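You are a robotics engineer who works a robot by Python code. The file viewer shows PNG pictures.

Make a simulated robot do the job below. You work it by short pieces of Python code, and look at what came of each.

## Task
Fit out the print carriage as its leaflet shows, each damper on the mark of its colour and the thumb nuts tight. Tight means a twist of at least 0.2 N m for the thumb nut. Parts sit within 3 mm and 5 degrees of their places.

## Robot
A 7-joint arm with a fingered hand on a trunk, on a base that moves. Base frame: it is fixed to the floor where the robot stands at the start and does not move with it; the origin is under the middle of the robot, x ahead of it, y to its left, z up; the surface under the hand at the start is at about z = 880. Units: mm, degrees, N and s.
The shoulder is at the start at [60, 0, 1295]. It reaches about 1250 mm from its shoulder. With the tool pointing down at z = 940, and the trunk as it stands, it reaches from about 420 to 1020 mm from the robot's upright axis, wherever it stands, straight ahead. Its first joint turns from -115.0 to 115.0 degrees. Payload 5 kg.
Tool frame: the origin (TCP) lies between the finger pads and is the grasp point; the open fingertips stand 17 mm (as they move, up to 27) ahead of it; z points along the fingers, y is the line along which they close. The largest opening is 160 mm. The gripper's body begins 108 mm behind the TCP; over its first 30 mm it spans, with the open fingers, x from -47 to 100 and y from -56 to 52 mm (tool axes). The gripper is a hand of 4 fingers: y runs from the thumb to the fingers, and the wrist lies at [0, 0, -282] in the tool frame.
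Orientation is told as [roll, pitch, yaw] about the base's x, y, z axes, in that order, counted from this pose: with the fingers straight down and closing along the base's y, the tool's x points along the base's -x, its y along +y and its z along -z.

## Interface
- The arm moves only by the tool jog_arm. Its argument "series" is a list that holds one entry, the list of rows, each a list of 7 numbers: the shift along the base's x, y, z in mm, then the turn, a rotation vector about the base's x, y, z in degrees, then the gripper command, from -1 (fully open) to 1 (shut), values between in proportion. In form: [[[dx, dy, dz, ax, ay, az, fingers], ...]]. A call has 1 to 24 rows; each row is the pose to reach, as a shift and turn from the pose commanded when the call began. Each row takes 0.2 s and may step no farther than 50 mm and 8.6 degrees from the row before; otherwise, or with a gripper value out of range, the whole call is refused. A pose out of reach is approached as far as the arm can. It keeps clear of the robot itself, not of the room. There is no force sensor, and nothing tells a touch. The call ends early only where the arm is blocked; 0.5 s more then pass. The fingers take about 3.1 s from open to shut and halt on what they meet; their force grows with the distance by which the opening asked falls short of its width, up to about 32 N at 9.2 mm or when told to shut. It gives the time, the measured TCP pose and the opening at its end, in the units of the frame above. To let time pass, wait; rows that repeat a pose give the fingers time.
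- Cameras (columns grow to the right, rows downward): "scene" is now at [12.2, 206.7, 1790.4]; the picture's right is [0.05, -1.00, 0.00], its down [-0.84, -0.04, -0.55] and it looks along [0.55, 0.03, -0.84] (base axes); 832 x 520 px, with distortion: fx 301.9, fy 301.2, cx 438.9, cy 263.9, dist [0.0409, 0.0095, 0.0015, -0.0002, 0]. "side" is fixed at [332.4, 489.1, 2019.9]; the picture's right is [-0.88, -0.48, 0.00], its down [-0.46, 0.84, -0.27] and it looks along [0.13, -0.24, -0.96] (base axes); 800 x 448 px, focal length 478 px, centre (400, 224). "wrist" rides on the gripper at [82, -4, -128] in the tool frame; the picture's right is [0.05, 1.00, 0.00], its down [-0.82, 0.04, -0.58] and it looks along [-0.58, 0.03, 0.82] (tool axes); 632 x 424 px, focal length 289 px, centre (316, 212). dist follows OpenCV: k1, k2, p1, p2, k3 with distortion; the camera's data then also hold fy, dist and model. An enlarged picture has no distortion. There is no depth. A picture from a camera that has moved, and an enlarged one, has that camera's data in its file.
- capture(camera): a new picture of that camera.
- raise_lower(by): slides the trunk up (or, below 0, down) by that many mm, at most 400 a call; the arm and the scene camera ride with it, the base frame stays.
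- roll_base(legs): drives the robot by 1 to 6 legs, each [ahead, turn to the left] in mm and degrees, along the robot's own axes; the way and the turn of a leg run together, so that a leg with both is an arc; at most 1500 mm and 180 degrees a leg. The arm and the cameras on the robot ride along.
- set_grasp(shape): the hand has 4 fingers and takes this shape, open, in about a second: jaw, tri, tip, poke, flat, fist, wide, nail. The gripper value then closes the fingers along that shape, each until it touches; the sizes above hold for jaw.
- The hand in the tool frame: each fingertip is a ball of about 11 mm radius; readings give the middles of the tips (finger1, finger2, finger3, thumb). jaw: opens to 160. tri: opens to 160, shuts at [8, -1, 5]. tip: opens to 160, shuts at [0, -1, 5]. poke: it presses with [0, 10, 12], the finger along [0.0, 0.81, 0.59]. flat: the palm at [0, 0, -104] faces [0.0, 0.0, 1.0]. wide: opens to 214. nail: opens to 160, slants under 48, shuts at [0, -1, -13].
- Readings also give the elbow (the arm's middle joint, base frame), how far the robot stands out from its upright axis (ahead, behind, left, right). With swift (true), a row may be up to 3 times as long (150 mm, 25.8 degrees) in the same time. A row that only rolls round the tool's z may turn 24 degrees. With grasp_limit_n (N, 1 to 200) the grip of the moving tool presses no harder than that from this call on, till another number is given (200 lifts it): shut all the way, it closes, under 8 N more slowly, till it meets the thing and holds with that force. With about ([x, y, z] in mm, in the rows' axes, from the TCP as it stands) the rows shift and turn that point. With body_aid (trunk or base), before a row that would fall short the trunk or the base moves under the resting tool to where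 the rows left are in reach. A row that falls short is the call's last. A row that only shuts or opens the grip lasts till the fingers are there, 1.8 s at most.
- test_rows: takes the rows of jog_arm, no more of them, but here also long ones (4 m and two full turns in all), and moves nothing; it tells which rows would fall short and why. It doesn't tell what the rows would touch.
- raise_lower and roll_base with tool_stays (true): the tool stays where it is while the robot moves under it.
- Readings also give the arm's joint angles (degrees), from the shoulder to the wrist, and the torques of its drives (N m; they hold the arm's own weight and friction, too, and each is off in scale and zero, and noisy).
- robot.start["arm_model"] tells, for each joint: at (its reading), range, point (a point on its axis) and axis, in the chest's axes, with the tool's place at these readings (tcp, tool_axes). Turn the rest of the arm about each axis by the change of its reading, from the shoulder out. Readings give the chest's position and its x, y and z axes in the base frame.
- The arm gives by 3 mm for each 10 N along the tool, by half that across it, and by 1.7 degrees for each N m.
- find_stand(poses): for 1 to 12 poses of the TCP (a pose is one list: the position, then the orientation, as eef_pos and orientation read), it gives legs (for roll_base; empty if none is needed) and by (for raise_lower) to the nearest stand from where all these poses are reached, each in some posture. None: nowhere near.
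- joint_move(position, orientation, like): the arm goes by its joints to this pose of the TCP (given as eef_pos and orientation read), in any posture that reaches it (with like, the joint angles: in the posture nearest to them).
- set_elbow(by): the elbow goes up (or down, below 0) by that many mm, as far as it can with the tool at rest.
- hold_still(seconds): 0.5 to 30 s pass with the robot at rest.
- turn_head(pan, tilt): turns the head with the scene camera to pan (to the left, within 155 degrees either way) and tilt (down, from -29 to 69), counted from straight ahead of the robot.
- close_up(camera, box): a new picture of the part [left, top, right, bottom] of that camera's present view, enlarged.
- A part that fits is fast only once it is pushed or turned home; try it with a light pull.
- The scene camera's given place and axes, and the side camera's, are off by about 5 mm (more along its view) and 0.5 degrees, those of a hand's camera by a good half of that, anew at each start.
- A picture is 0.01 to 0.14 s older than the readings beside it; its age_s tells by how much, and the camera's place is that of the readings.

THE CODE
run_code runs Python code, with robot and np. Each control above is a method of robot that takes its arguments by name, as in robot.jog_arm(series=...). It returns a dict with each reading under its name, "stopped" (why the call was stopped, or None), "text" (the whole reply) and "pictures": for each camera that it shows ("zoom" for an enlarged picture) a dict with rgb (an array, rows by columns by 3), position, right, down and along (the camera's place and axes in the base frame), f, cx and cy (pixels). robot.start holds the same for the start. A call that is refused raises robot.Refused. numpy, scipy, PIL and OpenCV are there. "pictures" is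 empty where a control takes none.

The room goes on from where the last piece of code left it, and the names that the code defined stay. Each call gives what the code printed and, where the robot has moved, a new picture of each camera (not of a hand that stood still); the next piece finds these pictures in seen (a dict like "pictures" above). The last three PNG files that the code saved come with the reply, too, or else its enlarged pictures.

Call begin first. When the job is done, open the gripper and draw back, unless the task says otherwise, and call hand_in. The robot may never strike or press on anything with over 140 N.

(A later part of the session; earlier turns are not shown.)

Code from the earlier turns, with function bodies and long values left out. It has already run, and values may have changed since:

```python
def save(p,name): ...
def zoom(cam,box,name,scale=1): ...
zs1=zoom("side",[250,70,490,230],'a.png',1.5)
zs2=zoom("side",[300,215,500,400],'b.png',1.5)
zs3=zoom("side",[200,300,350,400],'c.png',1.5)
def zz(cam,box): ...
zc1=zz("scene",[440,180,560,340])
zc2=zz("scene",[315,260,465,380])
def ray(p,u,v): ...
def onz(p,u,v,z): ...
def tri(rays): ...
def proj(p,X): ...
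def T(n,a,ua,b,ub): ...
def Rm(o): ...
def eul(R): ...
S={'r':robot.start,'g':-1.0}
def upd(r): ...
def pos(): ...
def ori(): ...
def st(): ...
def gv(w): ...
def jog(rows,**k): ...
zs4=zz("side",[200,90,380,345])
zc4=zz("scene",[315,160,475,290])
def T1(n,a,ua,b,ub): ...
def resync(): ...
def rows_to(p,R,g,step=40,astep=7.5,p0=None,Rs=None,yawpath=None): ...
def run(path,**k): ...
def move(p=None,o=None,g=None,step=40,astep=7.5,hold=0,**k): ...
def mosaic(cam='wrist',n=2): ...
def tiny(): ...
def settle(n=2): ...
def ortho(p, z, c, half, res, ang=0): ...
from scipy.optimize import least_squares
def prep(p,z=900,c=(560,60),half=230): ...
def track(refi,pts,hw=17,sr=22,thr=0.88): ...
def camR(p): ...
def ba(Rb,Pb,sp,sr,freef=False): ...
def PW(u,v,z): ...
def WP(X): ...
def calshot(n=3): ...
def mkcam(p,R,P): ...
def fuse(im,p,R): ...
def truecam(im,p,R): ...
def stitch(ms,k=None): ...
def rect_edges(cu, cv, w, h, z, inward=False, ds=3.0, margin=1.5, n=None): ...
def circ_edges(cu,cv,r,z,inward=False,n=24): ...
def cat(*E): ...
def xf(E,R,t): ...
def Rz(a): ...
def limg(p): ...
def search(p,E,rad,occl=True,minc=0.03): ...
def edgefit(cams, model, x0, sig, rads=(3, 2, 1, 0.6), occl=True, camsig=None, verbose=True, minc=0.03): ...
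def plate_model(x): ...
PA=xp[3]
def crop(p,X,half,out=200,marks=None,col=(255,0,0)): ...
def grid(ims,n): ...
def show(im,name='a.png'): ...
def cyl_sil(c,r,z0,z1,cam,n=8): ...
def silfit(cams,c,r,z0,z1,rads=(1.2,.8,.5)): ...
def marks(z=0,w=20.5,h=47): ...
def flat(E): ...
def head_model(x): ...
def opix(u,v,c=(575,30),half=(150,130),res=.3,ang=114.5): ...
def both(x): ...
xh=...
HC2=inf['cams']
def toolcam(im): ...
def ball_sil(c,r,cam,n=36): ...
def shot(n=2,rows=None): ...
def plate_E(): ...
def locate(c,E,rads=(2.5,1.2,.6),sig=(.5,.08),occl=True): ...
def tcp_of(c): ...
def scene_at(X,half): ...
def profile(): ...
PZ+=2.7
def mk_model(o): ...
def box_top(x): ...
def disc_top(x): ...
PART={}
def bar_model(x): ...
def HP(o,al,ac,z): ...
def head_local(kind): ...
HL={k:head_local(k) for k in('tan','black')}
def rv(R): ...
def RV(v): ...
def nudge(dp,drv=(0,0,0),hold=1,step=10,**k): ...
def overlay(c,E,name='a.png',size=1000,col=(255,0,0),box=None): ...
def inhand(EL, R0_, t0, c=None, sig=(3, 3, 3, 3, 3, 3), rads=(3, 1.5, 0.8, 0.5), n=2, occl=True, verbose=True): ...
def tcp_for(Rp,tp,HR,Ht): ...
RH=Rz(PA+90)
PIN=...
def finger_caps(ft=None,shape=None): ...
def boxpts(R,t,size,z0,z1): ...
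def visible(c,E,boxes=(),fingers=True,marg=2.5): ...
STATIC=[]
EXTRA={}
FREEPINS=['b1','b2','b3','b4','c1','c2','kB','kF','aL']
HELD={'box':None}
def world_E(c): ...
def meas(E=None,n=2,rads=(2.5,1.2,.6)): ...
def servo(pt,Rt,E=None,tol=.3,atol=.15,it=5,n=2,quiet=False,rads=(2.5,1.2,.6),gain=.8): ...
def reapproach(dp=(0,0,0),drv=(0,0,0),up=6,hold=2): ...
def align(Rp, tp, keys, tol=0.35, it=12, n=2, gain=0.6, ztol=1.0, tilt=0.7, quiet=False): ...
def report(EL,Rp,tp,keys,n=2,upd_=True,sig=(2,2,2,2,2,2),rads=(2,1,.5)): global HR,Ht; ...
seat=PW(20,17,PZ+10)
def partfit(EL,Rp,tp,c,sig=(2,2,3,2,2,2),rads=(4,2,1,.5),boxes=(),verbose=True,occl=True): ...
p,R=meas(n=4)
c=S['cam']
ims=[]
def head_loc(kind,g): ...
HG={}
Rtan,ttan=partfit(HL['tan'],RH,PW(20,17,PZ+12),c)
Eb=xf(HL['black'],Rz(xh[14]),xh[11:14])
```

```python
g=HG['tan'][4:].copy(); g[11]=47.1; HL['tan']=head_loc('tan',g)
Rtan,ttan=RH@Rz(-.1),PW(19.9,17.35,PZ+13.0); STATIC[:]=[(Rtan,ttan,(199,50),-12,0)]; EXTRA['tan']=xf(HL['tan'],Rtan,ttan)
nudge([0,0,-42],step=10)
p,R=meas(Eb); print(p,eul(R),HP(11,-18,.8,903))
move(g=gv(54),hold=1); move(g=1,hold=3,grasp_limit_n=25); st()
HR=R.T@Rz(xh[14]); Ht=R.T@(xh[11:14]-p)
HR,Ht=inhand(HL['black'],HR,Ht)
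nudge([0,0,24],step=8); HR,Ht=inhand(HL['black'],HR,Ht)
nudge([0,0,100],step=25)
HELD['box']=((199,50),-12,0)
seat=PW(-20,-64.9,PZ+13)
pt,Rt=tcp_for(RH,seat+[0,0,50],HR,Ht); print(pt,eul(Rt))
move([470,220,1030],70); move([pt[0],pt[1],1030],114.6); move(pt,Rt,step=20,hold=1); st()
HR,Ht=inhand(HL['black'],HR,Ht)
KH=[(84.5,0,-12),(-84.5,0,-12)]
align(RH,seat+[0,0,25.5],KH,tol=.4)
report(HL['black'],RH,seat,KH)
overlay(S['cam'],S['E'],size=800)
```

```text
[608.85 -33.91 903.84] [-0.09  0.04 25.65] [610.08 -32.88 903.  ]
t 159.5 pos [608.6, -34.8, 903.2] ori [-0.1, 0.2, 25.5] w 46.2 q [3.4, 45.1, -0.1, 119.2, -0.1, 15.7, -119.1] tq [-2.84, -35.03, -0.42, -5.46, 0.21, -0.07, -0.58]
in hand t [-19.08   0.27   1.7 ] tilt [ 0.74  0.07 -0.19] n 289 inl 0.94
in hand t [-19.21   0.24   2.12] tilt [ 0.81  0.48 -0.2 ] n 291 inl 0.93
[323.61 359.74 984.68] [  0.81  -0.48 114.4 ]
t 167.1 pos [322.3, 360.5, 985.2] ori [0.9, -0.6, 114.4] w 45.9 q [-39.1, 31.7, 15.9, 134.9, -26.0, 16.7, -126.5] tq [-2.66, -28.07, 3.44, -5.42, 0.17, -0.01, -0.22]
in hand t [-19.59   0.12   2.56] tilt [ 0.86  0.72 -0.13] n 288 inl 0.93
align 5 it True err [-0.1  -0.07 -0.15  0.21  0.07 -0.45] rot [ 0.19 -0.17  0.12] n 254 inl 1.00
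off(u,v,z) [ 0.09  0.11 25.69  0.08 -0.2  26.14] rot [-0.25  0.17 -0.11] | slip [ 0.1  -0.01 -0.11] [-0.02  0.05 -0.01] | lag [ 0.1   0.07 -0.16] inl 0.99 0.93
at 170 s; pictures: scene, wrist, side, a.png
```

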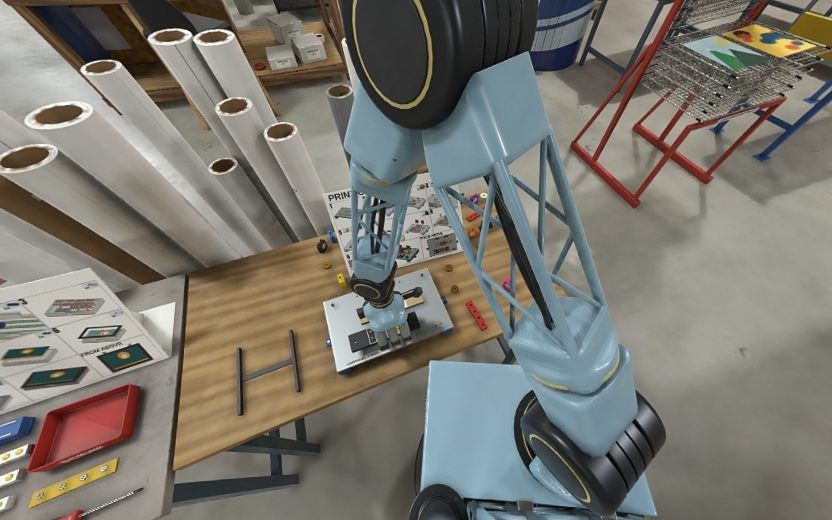

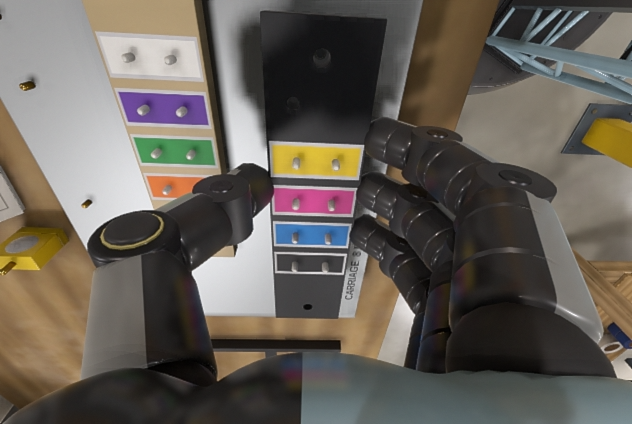

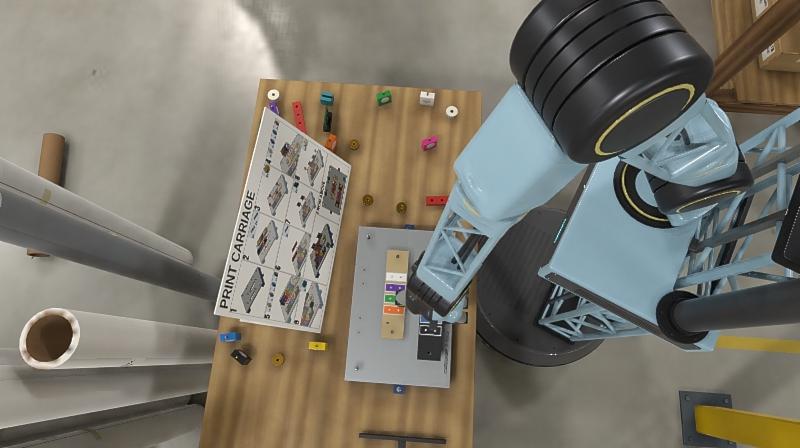

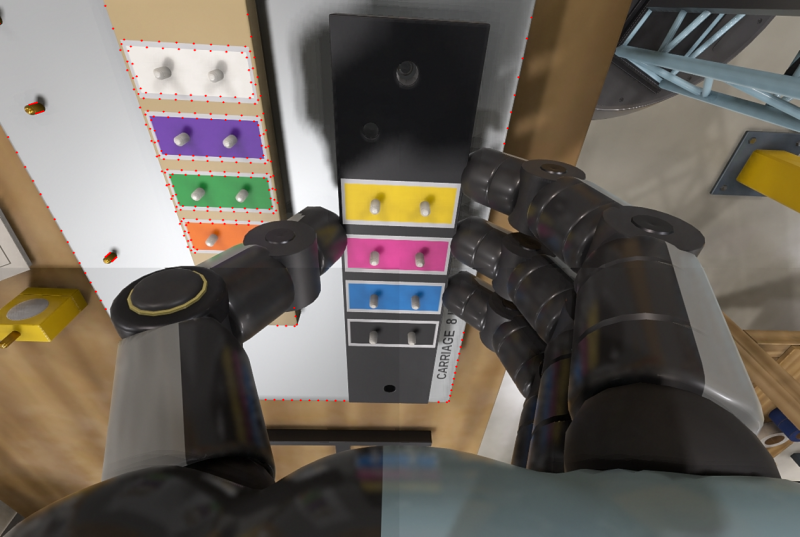

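```python
def lower(EL,Rp,tp,keys,steps,maxlag=2.0,maxslip=1.0,n=2):
    for d in steps:
        H0=Ht.copy(); nudge([0,0,-d]); e,lag=report(EL,Rp,tp,keys,n=n)
        if lag[2]>maxlag or np.linalg.norm(Ht-H0)>maxslip: print('contact'); return False
    return True
ok=lower(HL['black'],RH,seat,KH,[2,2,3,4,4,3,2])
if ok:
    move(g=gv(56),hold=2); HELD['box']=None; nudge([0,0,25])
    STATIC.append((RH,seat,(199,50),-12,0))
    p,R=meas(); Rblk,tblk=partfit(HL['black'],RH,seat,S['cam'])
tiny()
```

```text
off(u,v,z) [ 0.73 -0.09 23.84  0.73 -0.38 24.28] rot [-0.24  0.15 -0.1 ] | slip [-0.01 -0.01  0.02] [0.01 0.03 0.  ] | lag [ 0.19 -0.61 -0.01] inl 0.99 0.94
off(u,v,z) [ 0.11  0.26 21.26  0.11  0.01 21.77] rot [-0.26  0.14 -0.08] | slip [-0.02  0.01  0.03] [-0.01 -0.01  0.  ] | lag [ 0.29  0.1  -0.52] inl 0.98 0.93
off(u,v,z) [-0.02  0.67 18.28 -0.02  0.46 19.11] rot [-0.36  0.11 -0.07] | slip [ 0.3  -0.   -0.39] [0.03 0.12 0.  ] | lag [ 0.5   0.7  -0.73] inl 0.98 0.96
off(u,v,z) [ 1.1   0.53 14.32  1.1   0.3  15.17] rot [-0.38  0.14 -0.08] | slip [ 0.01 -0.03 -0.01] [-0.05 -0.   -0.02] | lag [ 0.8  -0.38 -0.68] inl 0.97 0.95
off(u,v,z) [ 0.9   0.79 10.59  0.89  0.48 11.48] rot [-0.39  0.13 -0.1 ] | slip [-0.15  0.02  0.2 ] [ 0.04 -0.04  0.02] | lag [ 0.99 -0.23 -0.18] inl 0.98 0.91
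off(u,v,z) [ 1.02 -0.34  7.67  1.02 -0.6   8.44] rot [-0.32  0.06 -0.09] | slip [-0.01 -0.02  0.01] [-0.01  0.    0.01] | lag [ 0.02 -0.84 -0.17] inl 0.95 0.91
off(u,v,z) [ 0.82 -0.26  5.9   0.81 -0.41  6.48] rot [-0.24  0.05 -0.05] | slip [-0.03  0.02 -0.05] [ 0.06 -0.05 -0.02] | lag [ 0.09 -0.63 -0.09] inl 0.96 0.91
part off(u,v,z) [ 0.54 -0.12 -0.06] rot [-0.09 -0.05 -0.01] n 287 inl 0.90
at 177 s; pictures: scene, wrist, side, t.png
```

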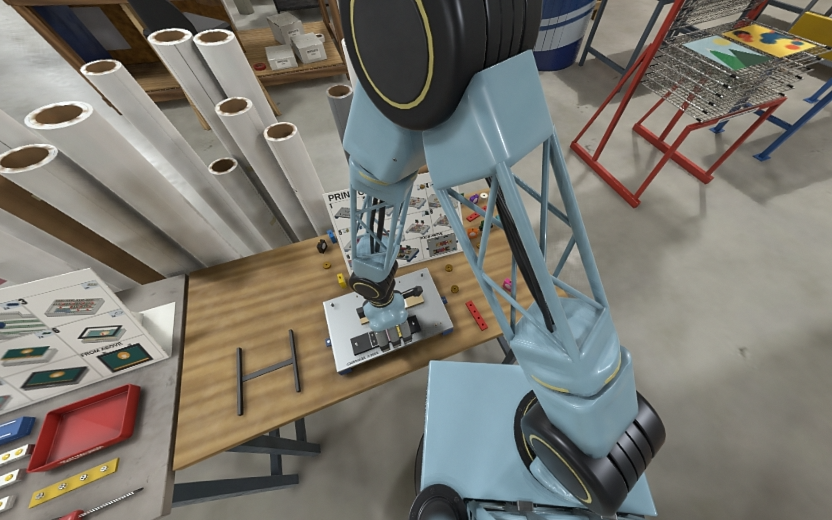

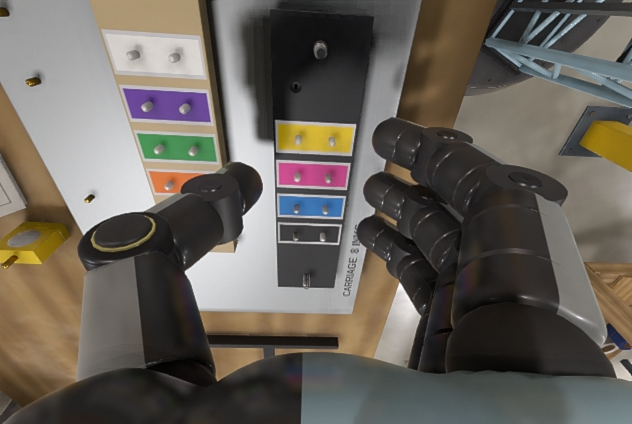

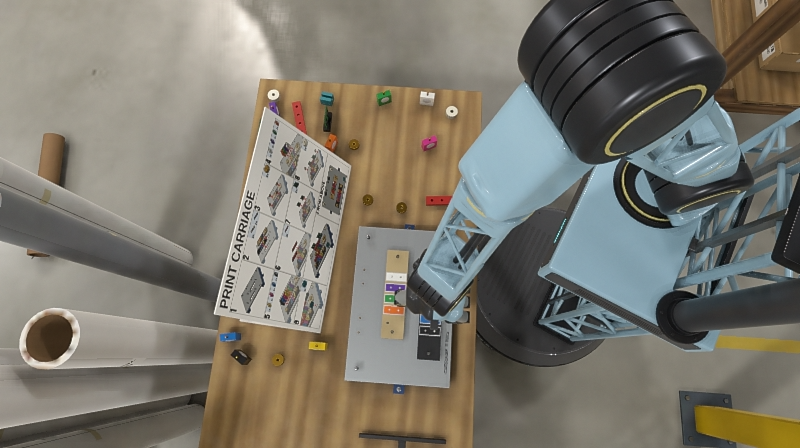

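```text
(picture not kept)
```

```python
STATIC[-1]=(Rblk,tblk,(199,50),-12,0); EXTRA['black']=xf(HL['black'],Rblk,tblk); FREEPINS.remove('kF')
TZ=883.0; PT=PZ+.9
K=[(PW(-175,115,PT),'2',(190,272),(399,600)),(PW(175,115,PT),'2',(861,50),(452,42)),(PW(175,-115,PT),'2',(1033,434),(801,65)),(PW(-175,-115,PT),'2',(283,722),(779,628)),
(HP(11,84.6,0,901.1),'1',(630,294),(568,193)),(HP(11,-84.6,0,901.1),'1',(749,470),(844,205)),(HP(0,84.6,0,901.1),'1',(478,399),(620,422)),(HP(0,-84.6,0,901.1),'1',(606,588),(905,416)),
(PART['nut1'][:3],'1',(530,314),(533,310)),(PART['nut2'][:3],'1',(376,424),(591,543)),(PART['nut3'][:3],'1',(405,526),(733,576)),(PART['roller2'][:3],'1',(831,532),(944,173))]
def adj(p,x): return mkcam(p,RV(x[3:])@camR(p),p['position']+x[:3])
def calfix(i,cs):
    def f(x): return np.r_[np.concatenate([(proj(adj(cs[k[1]],x),k[0])[0]-np.array(k[i])/1.5)/.7 for k in K]),x[:3]/7,x[3:]/.5]
    r=least_squares(f,np.zeros(6)); print(r.x,np.abs(r.fun[:-6]).max()); return r.x
XSC=calfix(2,{'1':zc1,'2':zc2}); XSD=calfix(3,{'1':zs1,'2':zs2})
a4,b4=adj(zc4,XSC),adj(zs4,XSD)
LF=np.array([T1('TL',a4,(128,135),b4,(266,394)),T1('TR',a4,(655,27),b4,(355,30)),T1('BR',a4,(696,359),b4,(508,133)),T1('BL',a4,(243,476),b4,(452,427))]); print(WP(LF))
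b3=adj(zs3,XSD); b1=adj(zs1,XSD); a1=adj(zc1,XSC)
def P15(c,u,v,z): return onz(c,u/1.5,v/1.5,z)
def rectpose(c,z,a,b,name):
    A,B=P15(c,*a,z),P15(c,*b,z); d=B-A; x=np.r_[(A+B)/2,np.degrees(np.arctan2(d[1],d[0]))%180,36,16]; PART[name]=x; print(name,x,WP(x[:3]),np.linalg.norm(d))
rectpose(b3,918.8,(229,252),(334,244),'blue'); rectpose(b3,918.8,(317,351),(394,417),'blackd'); rectpose(b3,918.8,(830,305),(938,312),'yellow')
PART['nut4']=np.r_[P15(b3,618,403,895),13,3]; PART['roller1']=np.r_[P15(b1,194,103,895),15,4]
rectpose(a1,918.8,(479,84),(516,69),'purple')
A,B=P15(a1,484,181,890.2),P15(a1,550,139,890.2); PART['bar2']=np.r_[(A+B)/2,np.degrees(np.arctan2(*(B-A)[1::-1]))%180,104,22,25,3]
for k in PART: print(k,PART[k][:4],WP(PART[k][:3]))
print('board1 top',T1('',a1,(533/1.5,203/1.5),b1,(409/1.5,229/1.5)),T1('',a1,(591/1.5,181/1.5),b1,(415/1.5,150/1.5)))
print('clip',P15(a1,620,180,903),P15(b1,418,112,903))
```

```text
[-4.97 -7.53 -1.95  0.37 -0.02  0.25] 2.2034497541241143
[ 2.53 -7.47  1.12  0.75  0.33 -0.05] 0.9610148809226108
TL [ 662.51  584.96 1146.96] [0.2 0.2]
TR [ 809.14  190.85 1142.36] [0.5 0.5]
BR [662.59 140.09 888.34] [0.4 0.4]
BL [521.02 533.64 883.99] [0.5 0.5]
[[ -64.47  337.2  1146.96]
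 [ 354.91  306.46 1142.36]
 [ 340.05  152.08  888.34]
 [ -76.71  187.19  883.99]]
blue [692.3  638.44 918.8   32.81  36.    16.  ] [-100.69  386.55  918.8 ] 34.98872953661394
blackd [646.29 663.27 918.8  170.96  36.    16.  ] [-142.42  355.05  918.8 ] 34.49413938456016
yellow [505.1  558.95 918.8   24.96  36.    16.  ] [-106.35  183.25  918.8 ] 36.12369921172844
purple [912.94 110.78 918.8  121.47  36.    16.  ] [470.93 367.51 918.8 ] 36.22215839063938
pink [516.06  -3.19 918.85  50.87] [409.33 -40.8  918.85]
green [679.19 -61.34 918.75  48.85] [530.11  83.32 918.75]
white [ 579.77 -113.09  918.82   19.82] [535.78 -28.62 918.82]
orange [732.66 116.66 919.39  95.4 ] [390.52 206.04 919.39]
nut1 [684.83  86.39 894.93  13.18] [398.14 149.95 894.93]
nut2 [580.47 199.03 895.07  13.07] [252.28 101.95 895.07]
nut3 [497.57 177.06 894.96  13.08] [237.74  17.43 894.96]
roller2 [ 507.49 -114.33  895.27   15.02] [506.81 -94.85 895.27]
bar1 [408.6  105.73 890.22  29.66] [265.56 -93.16 890.22]
blue [692.3  638.44 918.8   32.81] [-100.69  386.55  918.8 ]
blackd [646.29 663.27 918.8  170.96] [-142.42  355.05  918.8 ]
yellow [505.1  558.95 918.8   24.96] [-106.35  183.25  918.8 ]
nut4 [571.67 630.01 895.    13.  ] [-143.25  273.37  895.  ]
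roller1 [942.13  66.2  895.    15.  ] [523.61 375.48 895.  ]
purple [912.94 110.78 918.8  121.47] [470.93 367.51 918.8 ]
bar2 [847.08  92.76 890.2  131.69] [459.89 300.12 890.2 ]
 [766.92  86.93 927.56] [1.1 1.1]
 [789.37  41.53 930.25] [0.8 0.8]
board1 top [766.92  86.93 927.56] [789.37  41.53 930.25]
clip [817.    12.52 903.  ] [812.06   7.97 903.  ]
at 177 s; pictures: none, as the robot has not moved
```

```python
from scipy.spatial import cKDTree
def samp_box(R,t,size,z0,z1,ds=2.5):
    xs=np.linspace(-size[0]/2,size[0]/2,int(size[0]/ds)+2); ys=np.linspace(-size[1]/2,size[1]/2,int(size[1]/ds)+2); zs=np.linspace(z0,z1,int((z1-z0)/ds)+2)
    P=[np.stack(np.meshgrid(xs,ys,[z1]),-1).reshape(-1,3),np.stack(np.meshgrid(xs[[0,-1]],ys,zs),-1).reshape(-1,3),np.stack(np.meshgrid(xs,ys[[0,-1]],zs),-1).reshape(-1,3)]
    return np.vstack(P)@R.T+t
def samp_cyl(c,r,z0,z1):
    return np.array([[c[0]+q*np.cos(a),c[1]+q*np.sin(a),z] for z in np.linspace(z0,z1,int((z1-z0)/2.5)+2) for q in ([r] if z<z1 else np.linspace(0,r,int(r/3)+2)) for a in np.linspace(0,6.283,int(q*2.5)+4)])
def samp_quad(A,B,C,D,n=120,m=100):
    s,t=np.meshgrid(np.linspace(0,1,n),np.linspace(0,1,m)); s=s.ravel()[:,None];t=t.ravel()[:,None]
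    return (A*(1-s)+B*s)*(1-t)+(D*(1-s)+C*s)*t
OB={}
def setob(k,P): OB[k]=cKDTree(P)
dn=lambda X:np.r_[X[:2],TZ]
setob('leaflet',np.vstack([samp_quad(*LF),samp_quad(LF[3],dn(LF[0]),dn(LF[0])+[0,0,4],LF[3]+[0,0,4],50,3),samp_quad(LF[2],dn(LF[1]),dn(LF[1])+[0,0,4],LF[2]+[0,0,4],50,3)]))
setob('plate',samp_box(Rz(PA-90),PW(0,0,PT),(350,230),-37,0,3))
for k,(u,v,r,h) in PIN.items(): setob(k,samp_cyl(PW(u,v,0),r,PT,PT+h))
def head_pts(R,t): return np.vstack([samp_box(R,t,(199,50),-12,0)]+[samp_cyl(t+R@[a*24.9,b,0],2,t[2],t[2]+7) for a in(-1.5,-.5,.5,1.5) for b in(-10,10)])
setob('tan',head_pts(Rtan,ttan)); setob('black',head_pts(Rblk,tblk))
DAMP=['white','purple','green','orange','yellow','pink','blue','blackd']
def part_ob(k):
    x=PART[k]
    if k in DAMP: setob(k,np.vstack([samp_box(Rz(x[3]),x[:3],(36,16),-36,0),samp_cyl(x,2.5,x[2],x[2]+12)]))
    elif k[:3] in('nut','rol'): setob(k,samp_cyl(x,x[3],x[2]-12,x[2]))
    elif k[:3]=='bar': setob(k,samp_box(Rz(x[3]),x[:3],(104,22),-7,0))
    elif k[:3]=='boa': setob(k,np.vstack([samp_box(Rz(x[3]),x[:3],(48,3),-34,0),samp_box(Rz(x[3]),x[:3],(52,16),-46,-34)]))
    elif k=='clip': setob(k,samp_box(Rz(x[3]),x[:3],(30,22),-22,0))
PART['board1']=np.array([778,64,929,116.3]); PART['clip']=np.array([814,10,905,20.]); PART['board2']=np.array([910,165,929,110.])
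for k in PART: part_ob(k)
def hand_spheres(w,shape='tip'):
    f=w/2+10.3; ft=np.array([[30,124,-13],[0,f,7],[-30,124,-13],[0,-(w/2+13),5.5]]) if shape in('tip','nail') else np.array([[30,f,7],[0,f,7],[-30,f,7],[0,-(w/2+13),5.5]])
    if shape=='nail' and w<48: ft[[1,3],2]-=18
    C=finger_caps(ft,shape)
    pal=[[x,y,z,27] for x in(-25,0,25) for y in(-32,0,32) for z in(-128,-150)]+[[0,0,z,48] for z in(-190,-230,-270,-310)]+[[88,-4,-137,23],[62,-4,-143,16]]
    return np.vstack([C,pal])
def clear(p,R,w,shape='tip',skip=(),top=3):
    if np.isscalar(R): R=Rm([0,0,R])
    C=hand_spheres(w,shape); X=np.array(p)+C[:,:3]@R.T; out=[]
    for k,T_ in OB.items():
        if k in skip: continue
        d=T_.query(X,distance_upper_bound=120)[0]-C[:,3]; out.append((round(float(d.min()),1),k))
    return sorted(out)[:top]
for k in ('nut1','nut2','nut3','nut4'):
    print(k,[(y,clear(np.r_[PART[k][:2],902],y,40,skip=[k],top=1)[0]) for y in range(-180,180,30)])
nudge([0,0,30],step=20); upd(robot.set_grasp(shape='tip')); S['g']=-1
move(PW(-23,-65,990),24.6,g=gv(92),hold=2)
print(clear(PW(-23,-65,950),24.6,92))
move(PW(-23,-65,955),step=10,hold=1); p,R=meas(); print(WP(p))
nudge([0,0,-(p[2]-950)-8],step=3,hold=2); p,R=meas(); print(WP(p),'lag',p-S['cp'])
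nudge([0,0,40]); del EXTRA['black']; p,R=meas(); Rblk,tblk=partfit(HL['black'],RH,PW(-20,-64.9,PZ+13),S['cam']); EXTRA['black']=xf(HL['black'],Rblk,tblk); tiny()
```

```text
nut1 [(-180, (-5.3, 'leaflet')), (-150, (10.3, 'leaflet')), (-120, (-2.0, 'leaflet')), (-90, (-3.0, 'board1')), (-60, (-10.2, 'orange')), (-30, (-11.0, 'leaflet')), (0, (-9.2, 'leaflet')), (30, (-5.4, 'leaflet')), (60, (13.6, 'nut2')), (90, (-2.1, 'orange')), (120, (-12.2, 'orange')), (150, (1.6, 'orange'))]
nut2 [(-180, (18.6, 'plate')), (-150, (12.9, 'nut1')), (-120, (-10.4, 'leaflet')), (-90, (-11.7, 'leaflet')), (-60, (-11.1, 'leaflet')), (-30, (-11.5, 'leaflet')), (0, (-7.4, 'leaflet')), (30, (-9.3, 'plate')), (60, (-9.5, 'plate')), (90, (-9.9, 'plate')), (120, (13.2, 'leaflet')), (150, (20.1, 'leaflet'))]
nut3 [(-180, (4.8, 'plate')), (-150, (0.9, 'plate')), (-120, (9.0, 'plate')), (-90, (16.8, 'leaflet')), (-60, (14.5, 'plate')), (-30, (-10.2, 'aR')), (0, (-10.4, 'aR')), (30, (-10.0, 'tan')), (60, (-9.5, 'plate')), (90, (-9.5, 'plate')), (120, (13.9, 'bar1')), (150, (15.0, 'bar1'))]
nut4 [(-180, (-4.2, 'leaflet')), (-150, (-5.6, 'leaflet')), (-120, (5.8, 'leaflet')), (-90, (-2.6, 'blue')), (-60, (0.1, 'blackd')), (-30, (8.0, 'leaflet')), (0, (3.3, 'leaflet')), (30, (14.9, 'leaflet')), (60, (5.8, 'leaflet')), (90, (7.0, 'leaflet')), (120, (-13.3, 'leaflet')), (150, (-5.2, 'yellow'))]
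[(-1.2, 'black'), (3.2, 'sFL'), (8.7, 'kF')]
[-22.23 -65.   955.41]
[-22.46 -64.8  949.49] lag [ 0.4  -0.41  7.9 ]
part off(u,v,z) [ 0.25 -0.41  0.2 ] rot [-0.06  0.33  0.01] n 249 inl 0.91
at 186 s; pictures: scene, wrist, side, t.png
```

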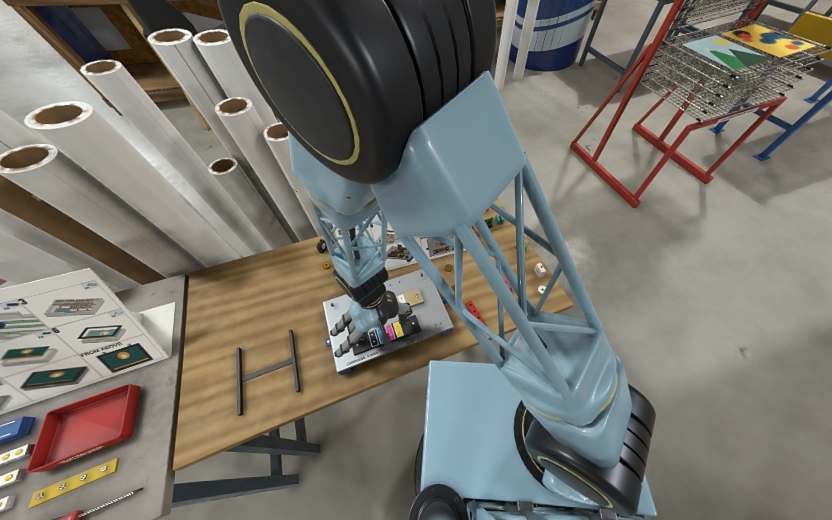

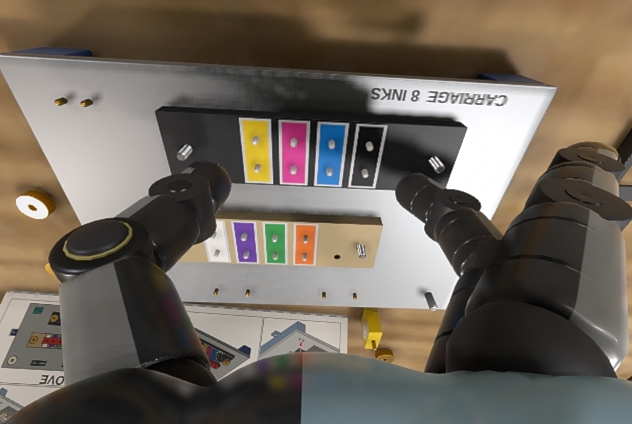

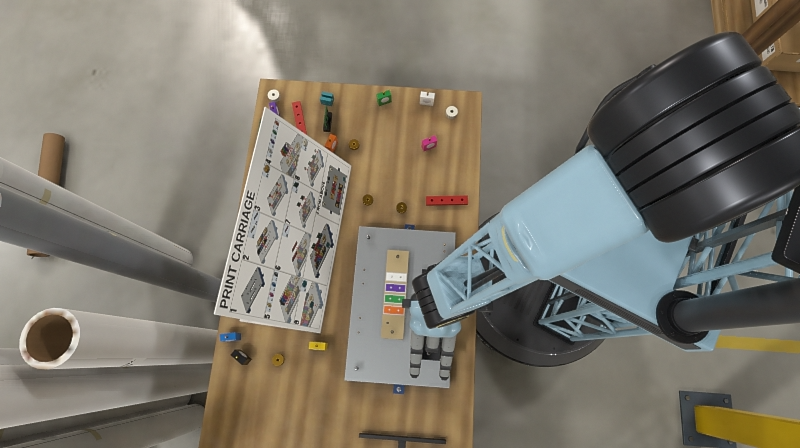

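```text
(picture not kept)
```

```python
NUT=cat(circ_edges(0,0,13.07,0,n=48),flat(circ_edges(0,0,3.0,0,True,n=20)))
def goto(p,yaw,zsafe=1020,g=None,tilt=(0,0),step=40):
    p=np.array(p,float); c=S['cp']
    if c[2]<zsafe-1: move([c[0],c[1],zsafe],step=30)
    z=max(zsafe,p[2]); move([p[0],p[1],z],[tilt[0],tilt[1],yaw],g=g,step=step)
    move(p,step=25,hold=1)
def pathclear(p,yaw,w=40,zsafe=1020,shape='tip'):
    c=S['cp'].copy(); c[2]=max(c[2],zsafe); q=np.array([p[0],p[1],max(zsafe,p[2])]); y0=S['yaw']
    return min(clear(c+(q-c)*s,y0+(yaw-y0)*s,w,shape,top=1)[0] for s in np.linspace(0,1,15))
def see_part(EL,Rp,tp,n=2,sig=(3,3,.3,.05,.05,.05),rads=(4,2,1,.5),occl=False,c=None):
    c=shot(n) if c is None else c; S['cam']=c
    R2,t2=partfit(EL,Rp,tp,c,sig=sig,rads=rads,occl=occl,verbose=False); p,R=tcp_of(c)
    return p,R,R2,t2
def center_on(EL,Rp,tp,off,tol=.4,it=6,yawfree=False,sig=(3,3,.3,.05,.05,.05),ztol=.7,yaw_rel=None,rads=(4,2,1,.5)):
    # bring the TCP to part position + off (base axes), part seen in each picture
    for i in range(it+1):
        p,R,R2,t2=see_part(EL,Rp,tp,sig=sig,rads=rads); e=t2+off-p
        dy=0 if yaw_rel is None else ((np.degrees(np.arctan2(R2[1,0],R2[0,0]))+yaw_rel-eul(R)[2]+90)%180-90)
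        if S['pinf']['inl']<.45: raise RuntimeError('poor part fit %.2f'%S['pinf']['inl'])
        if (np.abs(e[:2]).max()<tol and abs(e[2])<ztol and abs(dy)<.7) or i==it: break
        nudge(e*(1 if np.linalg.norm(e)>1.5 else .7),[0,0,dy]); tp=t2; Rp=R2
    print('centred',i,e,'dyaw %.1f'%dy,'part',t2,'inl %.2f'%S['pinf']['inl']); return p,R,R2,t2
def ydir(yaw): return np.array([-np.sin(np.radians(yaw)),np.cos(np.radians(yaw)),0])
k='nut3'; yaw=120; x=PART[k]
print(pathclear(x[:3],yaw))
goto(np.r_[x[:2],925],yaw,g=gv(40))
p,R,Rn,tn=center_on(NUT,np.eye(3),x[:3],ydir(yaw)*.8+[0,0,20])
nudge([0,0,-13],step=7)
p,R,Rn,tn=center_on(NUT,np.eye(3),tn,ydir(yaw)*.8+[0,0,6.6],ztol=.5); st(); print(p,p-S['cp'])
show(crop(S['cam'],tn,45,500,S['pE'][0]))
```

```text
(58.5, 'sFR')
centred 6 [-0.57 -0.12  0.33] dyaw 0.0 part [496.84 177.22 893.84] inl 0.97
centred 0 [-0.31  0.21 -0.49] dyaw 0.0 part [496.81 176.63 893.55] inl 0.97
t 195.2 pos [496.6, 176.4, 900.7] ori [0.1, -0.3, 119.7] w 39.7 q [-12.4, 42.9, 10.5, 130.1, -42.4, 10.2, -147.6] tq [-3.9, -31.76, 3.27, -1.83, 0.16, 0.15, -0.14]
[496.42 176.02 900.64] [-0.97 -1.52 -1.64]
at 195 s; pictures: scene, wrist, side, a.png
```

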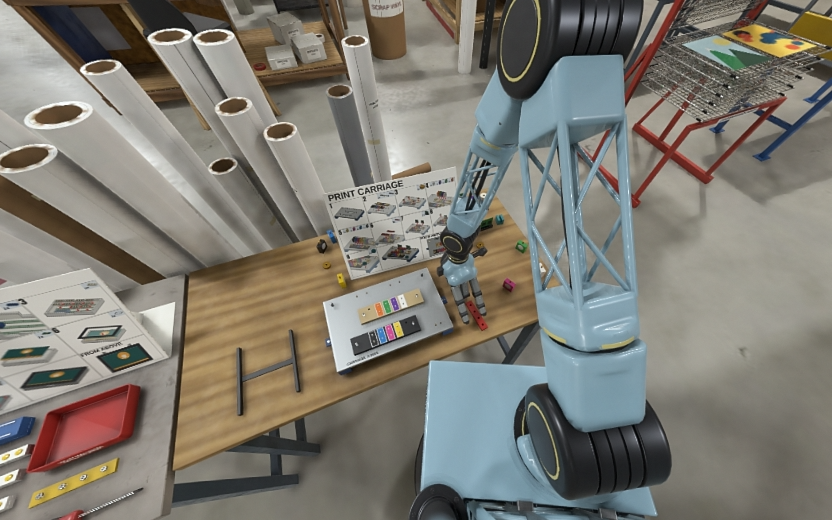

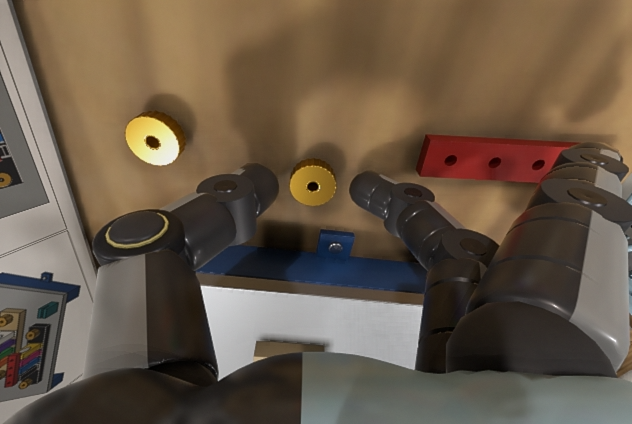

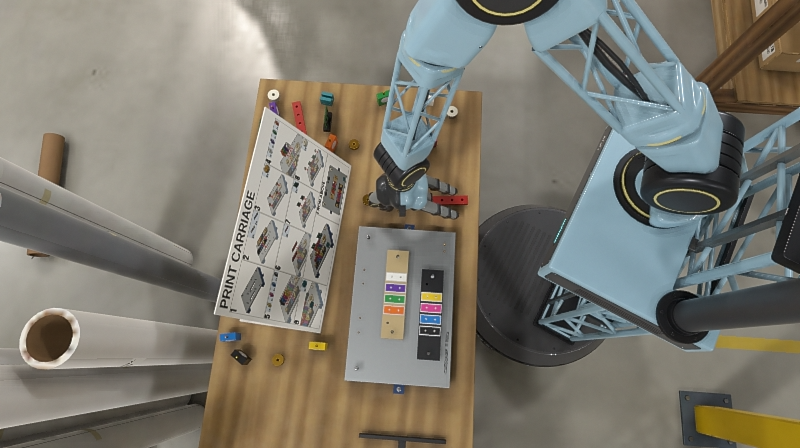

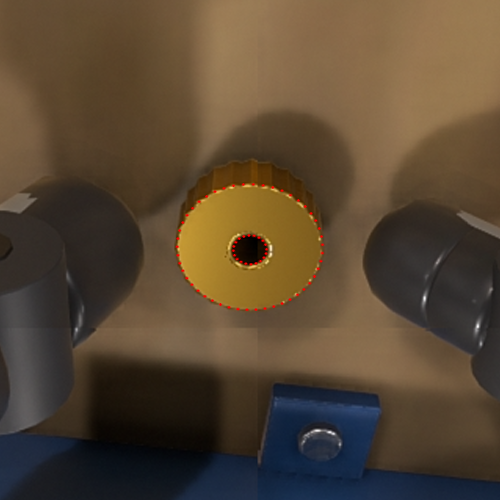

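```python
c=S['cam']
x,inf=edgefit([c],disc_top,[*tn[:2],895,13.07,3],[3,3,.01,1,1],rads=(2,1,.5),occl=False)
NUT=cat(circ_edges(0,0,x[3],0,n=48),flat(circ_edges(0,0,x[4],0,True,n=20)))
SG=(3,3,.02,.05,.05,.05)
p,R,Rn,tn=center_on(NUT,np.eye(3),x[:3],ydir(yaw)*.8+[0,0,6.0],ztol=.6,sig=SG,tol=.35)
move(g=gv(30),hold=1); move(g=1,hold=4,grasp_limit_n=8); st(); print(S['r']['fingertips'])
HR=R.T@Rn; Ht=R.T@(tn-p); print(Ht)
HR,Ht=inhand(NUT,HR,Ht,sig=(2,2,1,8,8,.01),occl=False,n=4); ims=[crop(S['tcam'],Ht,30,400,S['hE'][0])]
move(g=1,hold=3,grasp_limit_n=20); st()
HR,Ht=inhand(NUT,HR,Ht,sig=(2,2,1,8,8,.01),occl=False,n=4); ims+=[crop(S['tcam'],Ht,30,400,S['hE'][0])]
nudge([0,0,24],step=8); st()
HR,Ht=inhand(NUT,HR,Ht,sig=(2,2,1,8,8,.01),occl=False,n=4); ims+=[crop(S['tcam'],Ht,30,400,S['hE'][0])]
show(grid(ims,3))
```

```text
fit [497.28 175.92 895.    12.88   3.15] n 52 med 0.05 inl 1.00
centred 6 [-0.45 -0.35 -0.65] dyaw 0.0 part [496.68 176.86 895.  ] inl 1.00
t 201.4 pos [496.2, 176.4, 902.4] ori [0.1, -0.2, 119.7] w 22.8 q [-12.5, 43.0, 10.5, 130.1, -42.5, 10.2, -147.5] tq [-2.78, -29.87, 3.97, -1.91, 0.23, -0.01, -0.2]
[[30.1, 101.6, 1.0], [-0.5, 21.0, 6.3], [-30.1, 98.6, 2.9], [-0.1, -24.2, 3.8]]
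[ 0.1  -0.25  6.65]
in hand t [ 0.46 -0.53  6.03] tilt [ -0.44   0.82 119.76] n 58 inl 1.00
t 202.7 pos [496.3, 176.4, 902.9] ori [0.1, -0.2, 119.7] w 21.5 q [-12.5, 42.9, 10.5, 130.0, -42.4, 10.4, -147.6] tq [-3.75, -29.4, 4.13, -2.24, 0.27, -0.15, -0.46]
in hand t [ 0.88 -0.67  5.74] tilt [ -0.28   2.1  119.75] n 54 inl 1.00
t 204.0 pos [496.2, 176.6, 926.9] ori [0.1, -0.2, 119.7] w 1.4 q [-9.5, 40.2, 13.9, 130.9, -41.6, 13.2, -148.7] tq [-2.3, -29.57, 3.94, -3.0, 0.27, -0.1, -0.39]
in hand t [0.09 0.7  5.12] tilt [ -1.54   5.65 119.67] n 26 inl 0.81
at 204 s; pictures: scene, wrist, side, a.png
```

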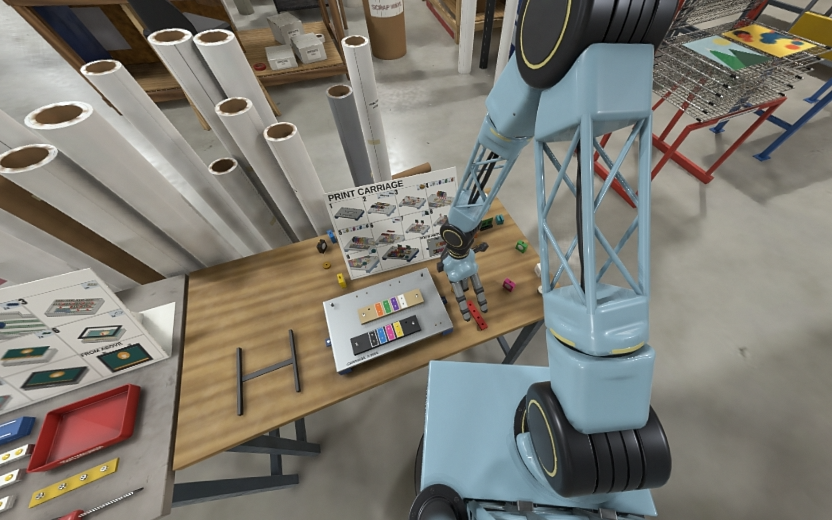

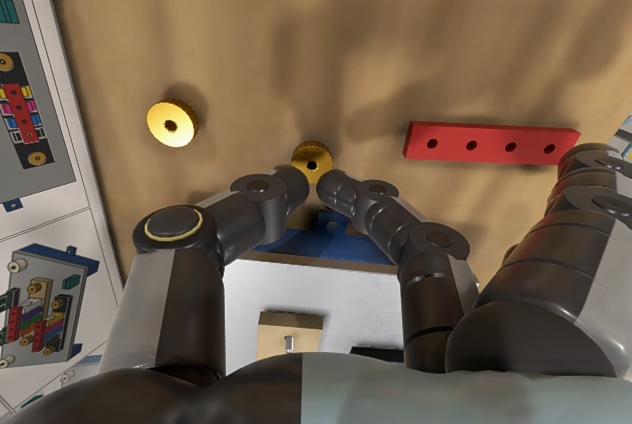

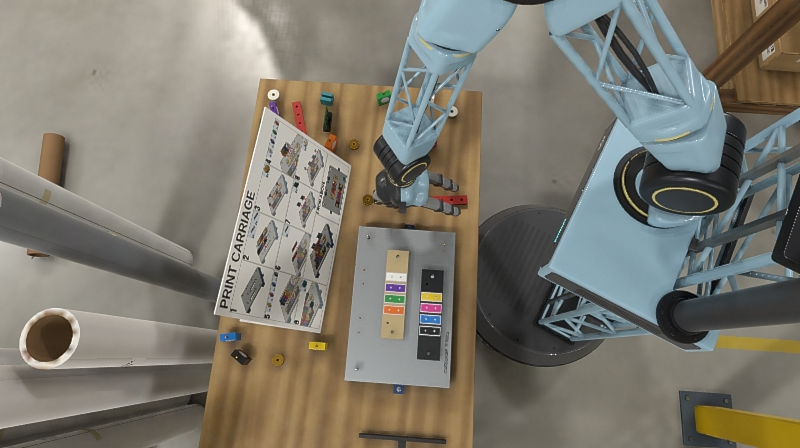

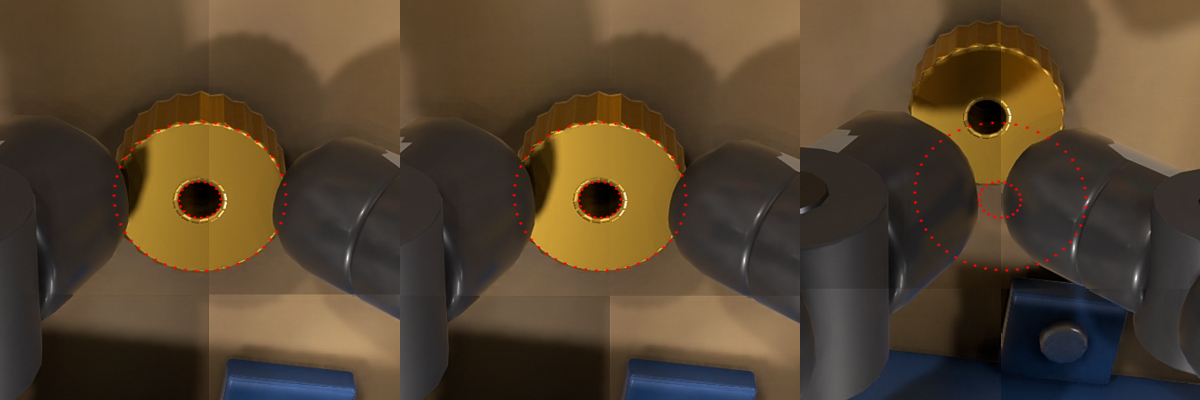

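```python
print(S['r']['fingertips'])
nudge([0,0,30],step=20)
upd(robot.set_grasp(shape='nail')); S['g']=-1
move(g=gv(38),hold=2); print(S['r']['fingertips'],S['r']['gripper_width'])
for k in ('nut1','nut2','nut3','nut4'):
    print(k,[(y,*clear(np.r_[PART[k][:2],883],y,38,'nail',skip=[k],top=1)[0]) for y in range(-180,180,15) if clear(np.r_[PART[k][:2],883],y,38,'nail',skip=[k],top=1)[0][0]>0])
tiny()
```

```text
[[29.9, 123.2, -14.7], [-0.4, 11.0, 5.7], [-30.3, 124.4, -13.6], [0.0, -15.5, 3.3]]
[[30.1, 122.3, -12.8], [0.4, 29.4, -11.4], [-30.6, 124.7, -14.7], [0.5, -31.7, -14.3]] 38.7
nut1 [(45, 12.5, 'leaflet'), (60, 3.4, 'nut2'), (75, 4.6, 'board1')]
nut2 [(-180, 8.1, 'plate'), (150, 6.6, 'leaflet'), (165, 15.8, 'leaflet')]
nut3 [(-105, 6.3, 'plate'), (-90, 7.0, 'leaflet'), (-75, 7.2, 'nut2'), (-60, 0.2, 'bar1')]
nut4 [(-150, 2.8, 'leaflet'), (-135, 6.8, 'leaflet'), (-120, 5.9, 'leaflet'), (-30, 4.3, 'yellow'), (0, 6.2, 'leaflet'), (15, 9.3, 'leaflet'), (30, 9.8, 'leaflet'), (45, 6.8, 'leaflet'), (60, 5.9, 'leaflet'), (75, 8.1, 'leaflet'), (165, 1.3, 'yellow')]
at 210 s; pictures: scene, wrist, side, t.png
```

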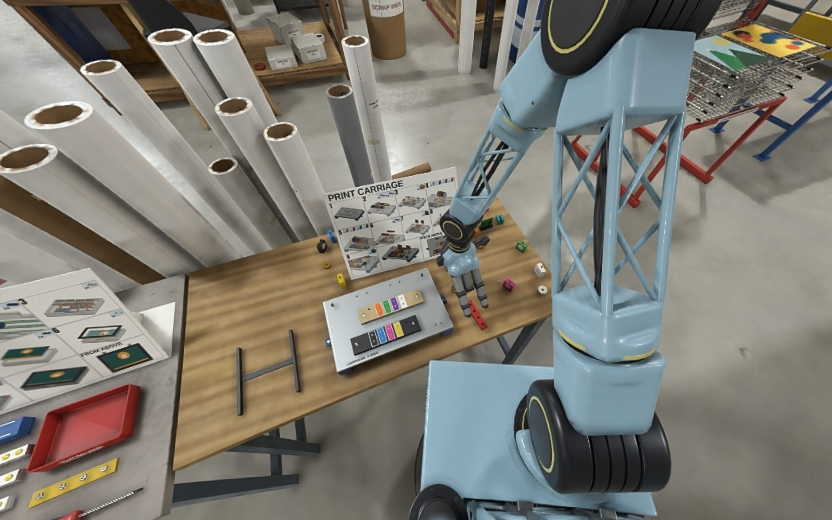

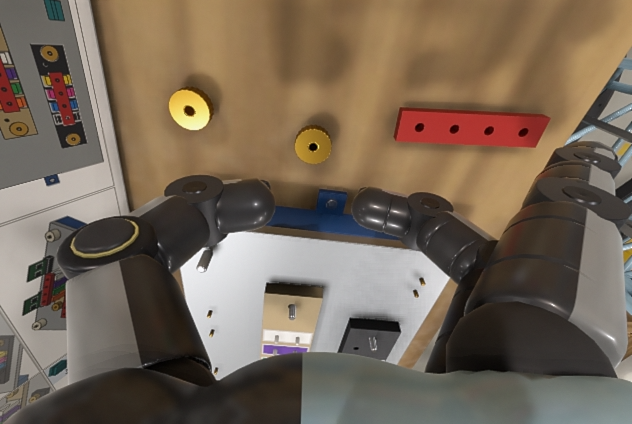

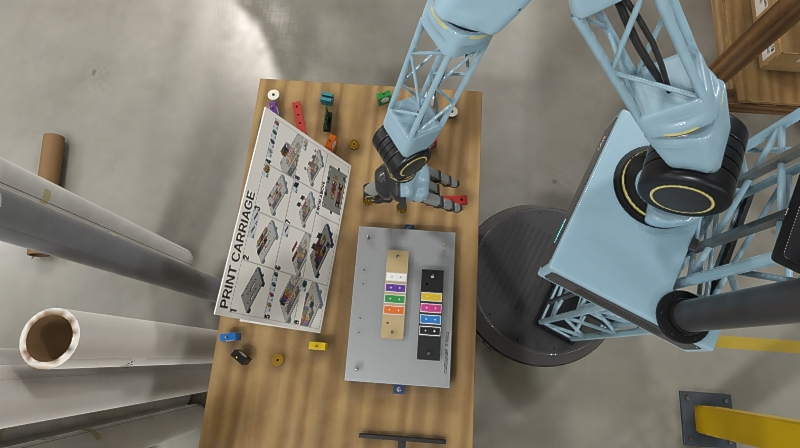

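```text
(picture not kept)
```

```python
k='nut2'; yaw=-192; x=PART[k]
move([500,120,1040],step=30); move([520,100,1040],yaw)
print(pathclear(x[:3],yaw,38,1040,'nail'),[clear(np.r_[x[:2],z],yaw,38,'nail',skip=[k],top=1) for z in (1000,960,920,883)])
goto(np.r_[x[:2],912],yaw,zsafe=1040); st()
p,R,Rn,tn=center_on(NUT,np.eye(3),np.r_[x[:2],895],ydir(yaw)*.3+[0,0,10],sig=SG,tol=.6,it=3)
nudge([0,0,-14],step=7)
p,R,Rn,tn=center_on(NUT,np.eye(3),tn,ydir(yaw)*.3+[0,0,-4],sig=SG,tol=.4,it=4); print(p,p-S['cp'])
for i in range(6):
    nudge([0,0,-2]); p,R,Rn,tn=see_part(NUT,np.eye(3),tn,sig=SG); print(p,p-S['cp'],tn-p,S['r']['joint torques'][1],np.array(S['r']['fingertips'])[:,2])
    if p[2]-S['cp'][2]>2.2: break
show(crop(S['cam'],tn,45,500,S['pE'][0]))
```

```text
(98.4, 'leaflet') [[(77.9, 'leaflet')], [(55.5, 'plate')], [(28.5, 'plate')], [(17.8, 'leaflet')]]
t 222.9 pos [580.2, 197.7, 910.7] ori [-0.1, 0.0, 167.8] w 38.5 q [-47.8, 50.4, -32.7, 118.5, 59.1, 29.2, 72.1] tq [-1.61, -32.88, -9.7, -4.73, 0.29, -0.28, -0.41]
centred 3 [ 0.75 -0.49  0.13] dyaw 0.0 part [581.82 199.91 895.  ] inl 0.82
centred 1 [-0.01 -0.04 -0.15] dyaw 0.0 part [580.98 199.33 895.  ] inl 0.90
[580.92 199.07 891.14] [-0.77 -0.54 -0.28]
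[581.   199.69 888.19] [-0.69  0.07 -1.23] [0.15 0.03 6.81] -34.6 [-12.8 -11.4 -14.7 -14.3]
[580.87 199.73 886.79] [-0.83  0.12 -0.63] [-0.5  -0.07  8.21] -33.47 [-12.8 -11.4 -14.7 -14.3]
[580.4  199.19 886.24] [-1.29 -0.43  0.81] [-0.31  0.74  8.76] -35.34 [-12.8 -11.4 -14.7 -14.3]
[580.8  200.05 882.5 ] [-0.89  0.44 -0.92] [ 0.21  0.07 12.49] -34.54 [-12.8 -11.4 -14.7 -14.3]
[581.53 198.01 881.56] [-0.17 -1.6   0.13] [-0.37  0.91 13.44] -32.54 [-12.8 -11.4 -14.7 -14.3]
[580.87 199.16 879.76] [-0.83 -0.45  0.33] [-0.64  0.52 15.24] -33.42 [-12.8 -11.4 -14.7 -14.3]
at 229 s; pictures: scene, wrist, side, a.png
```

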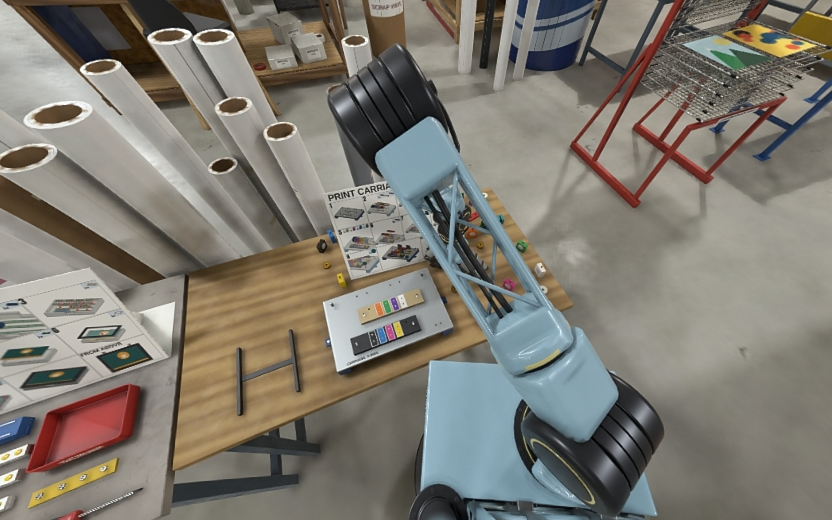

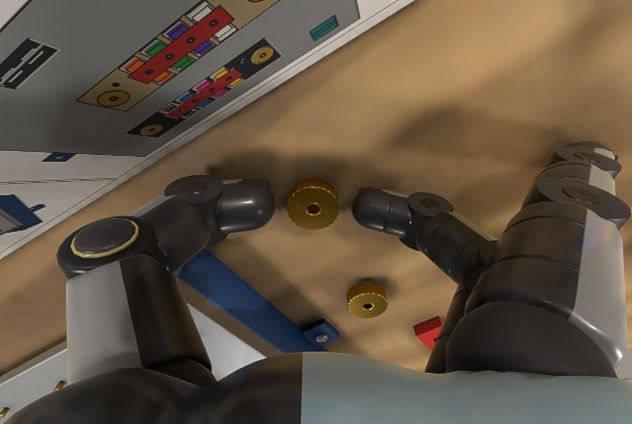

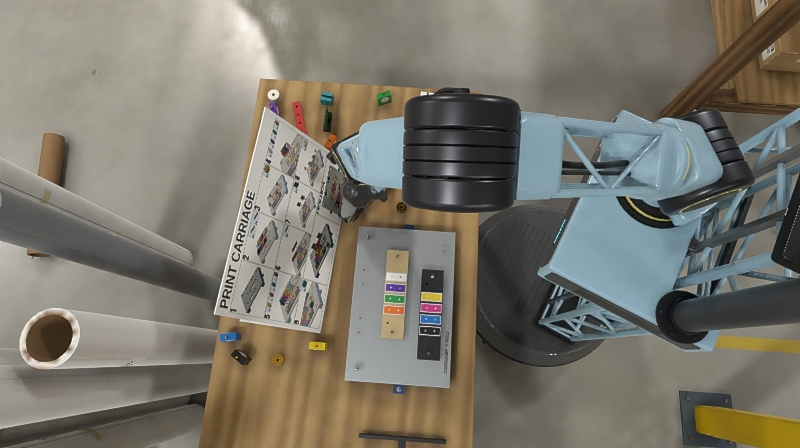

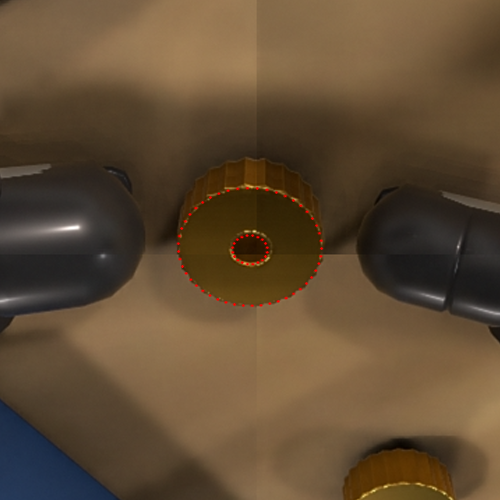

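```python
for i in range(5):
    nudge([0,0,-1.5]); p,R,Rn,tn=see_part(NUT,np.eye(3),tn,sig=SG); x,_=edgefit([S['cam']],disc_top,[*tn[:2],895,12.88,3.15],[3,3,5,.001,1],rads=(1,.5),occl=False,verbose=False)
    print(p,p-S['cp'],tn-p,'zfit',round(x[2]-p[2],2),S['r']['joint torques'][1],S['r']['joint torques'][3],np.array(S['r']['fingertips'])[:,2])
    if p[2]-S['cp'][2]>2.2: break
show(crop(S['cam'],tn,45,500,S['pE'][0]))
```

```text
[580.95 199.72 879.17] [-0.74  0.11  1.24] [-0.89  0.36 15.82] zfit 15.31 -34.51 -3.75 [-12.8 -11.4 -14.7 -14.3]
[581.15 199.39 878.9 ] [-0.55 -0.22  2.47] [-1.07  0.68 16.09] zfit 15.64 -32.34 -3.78 [-12.8 -11.4 -14.7 -14.3]
at 230 s; pictures: scene, wrist, side, a.png
```

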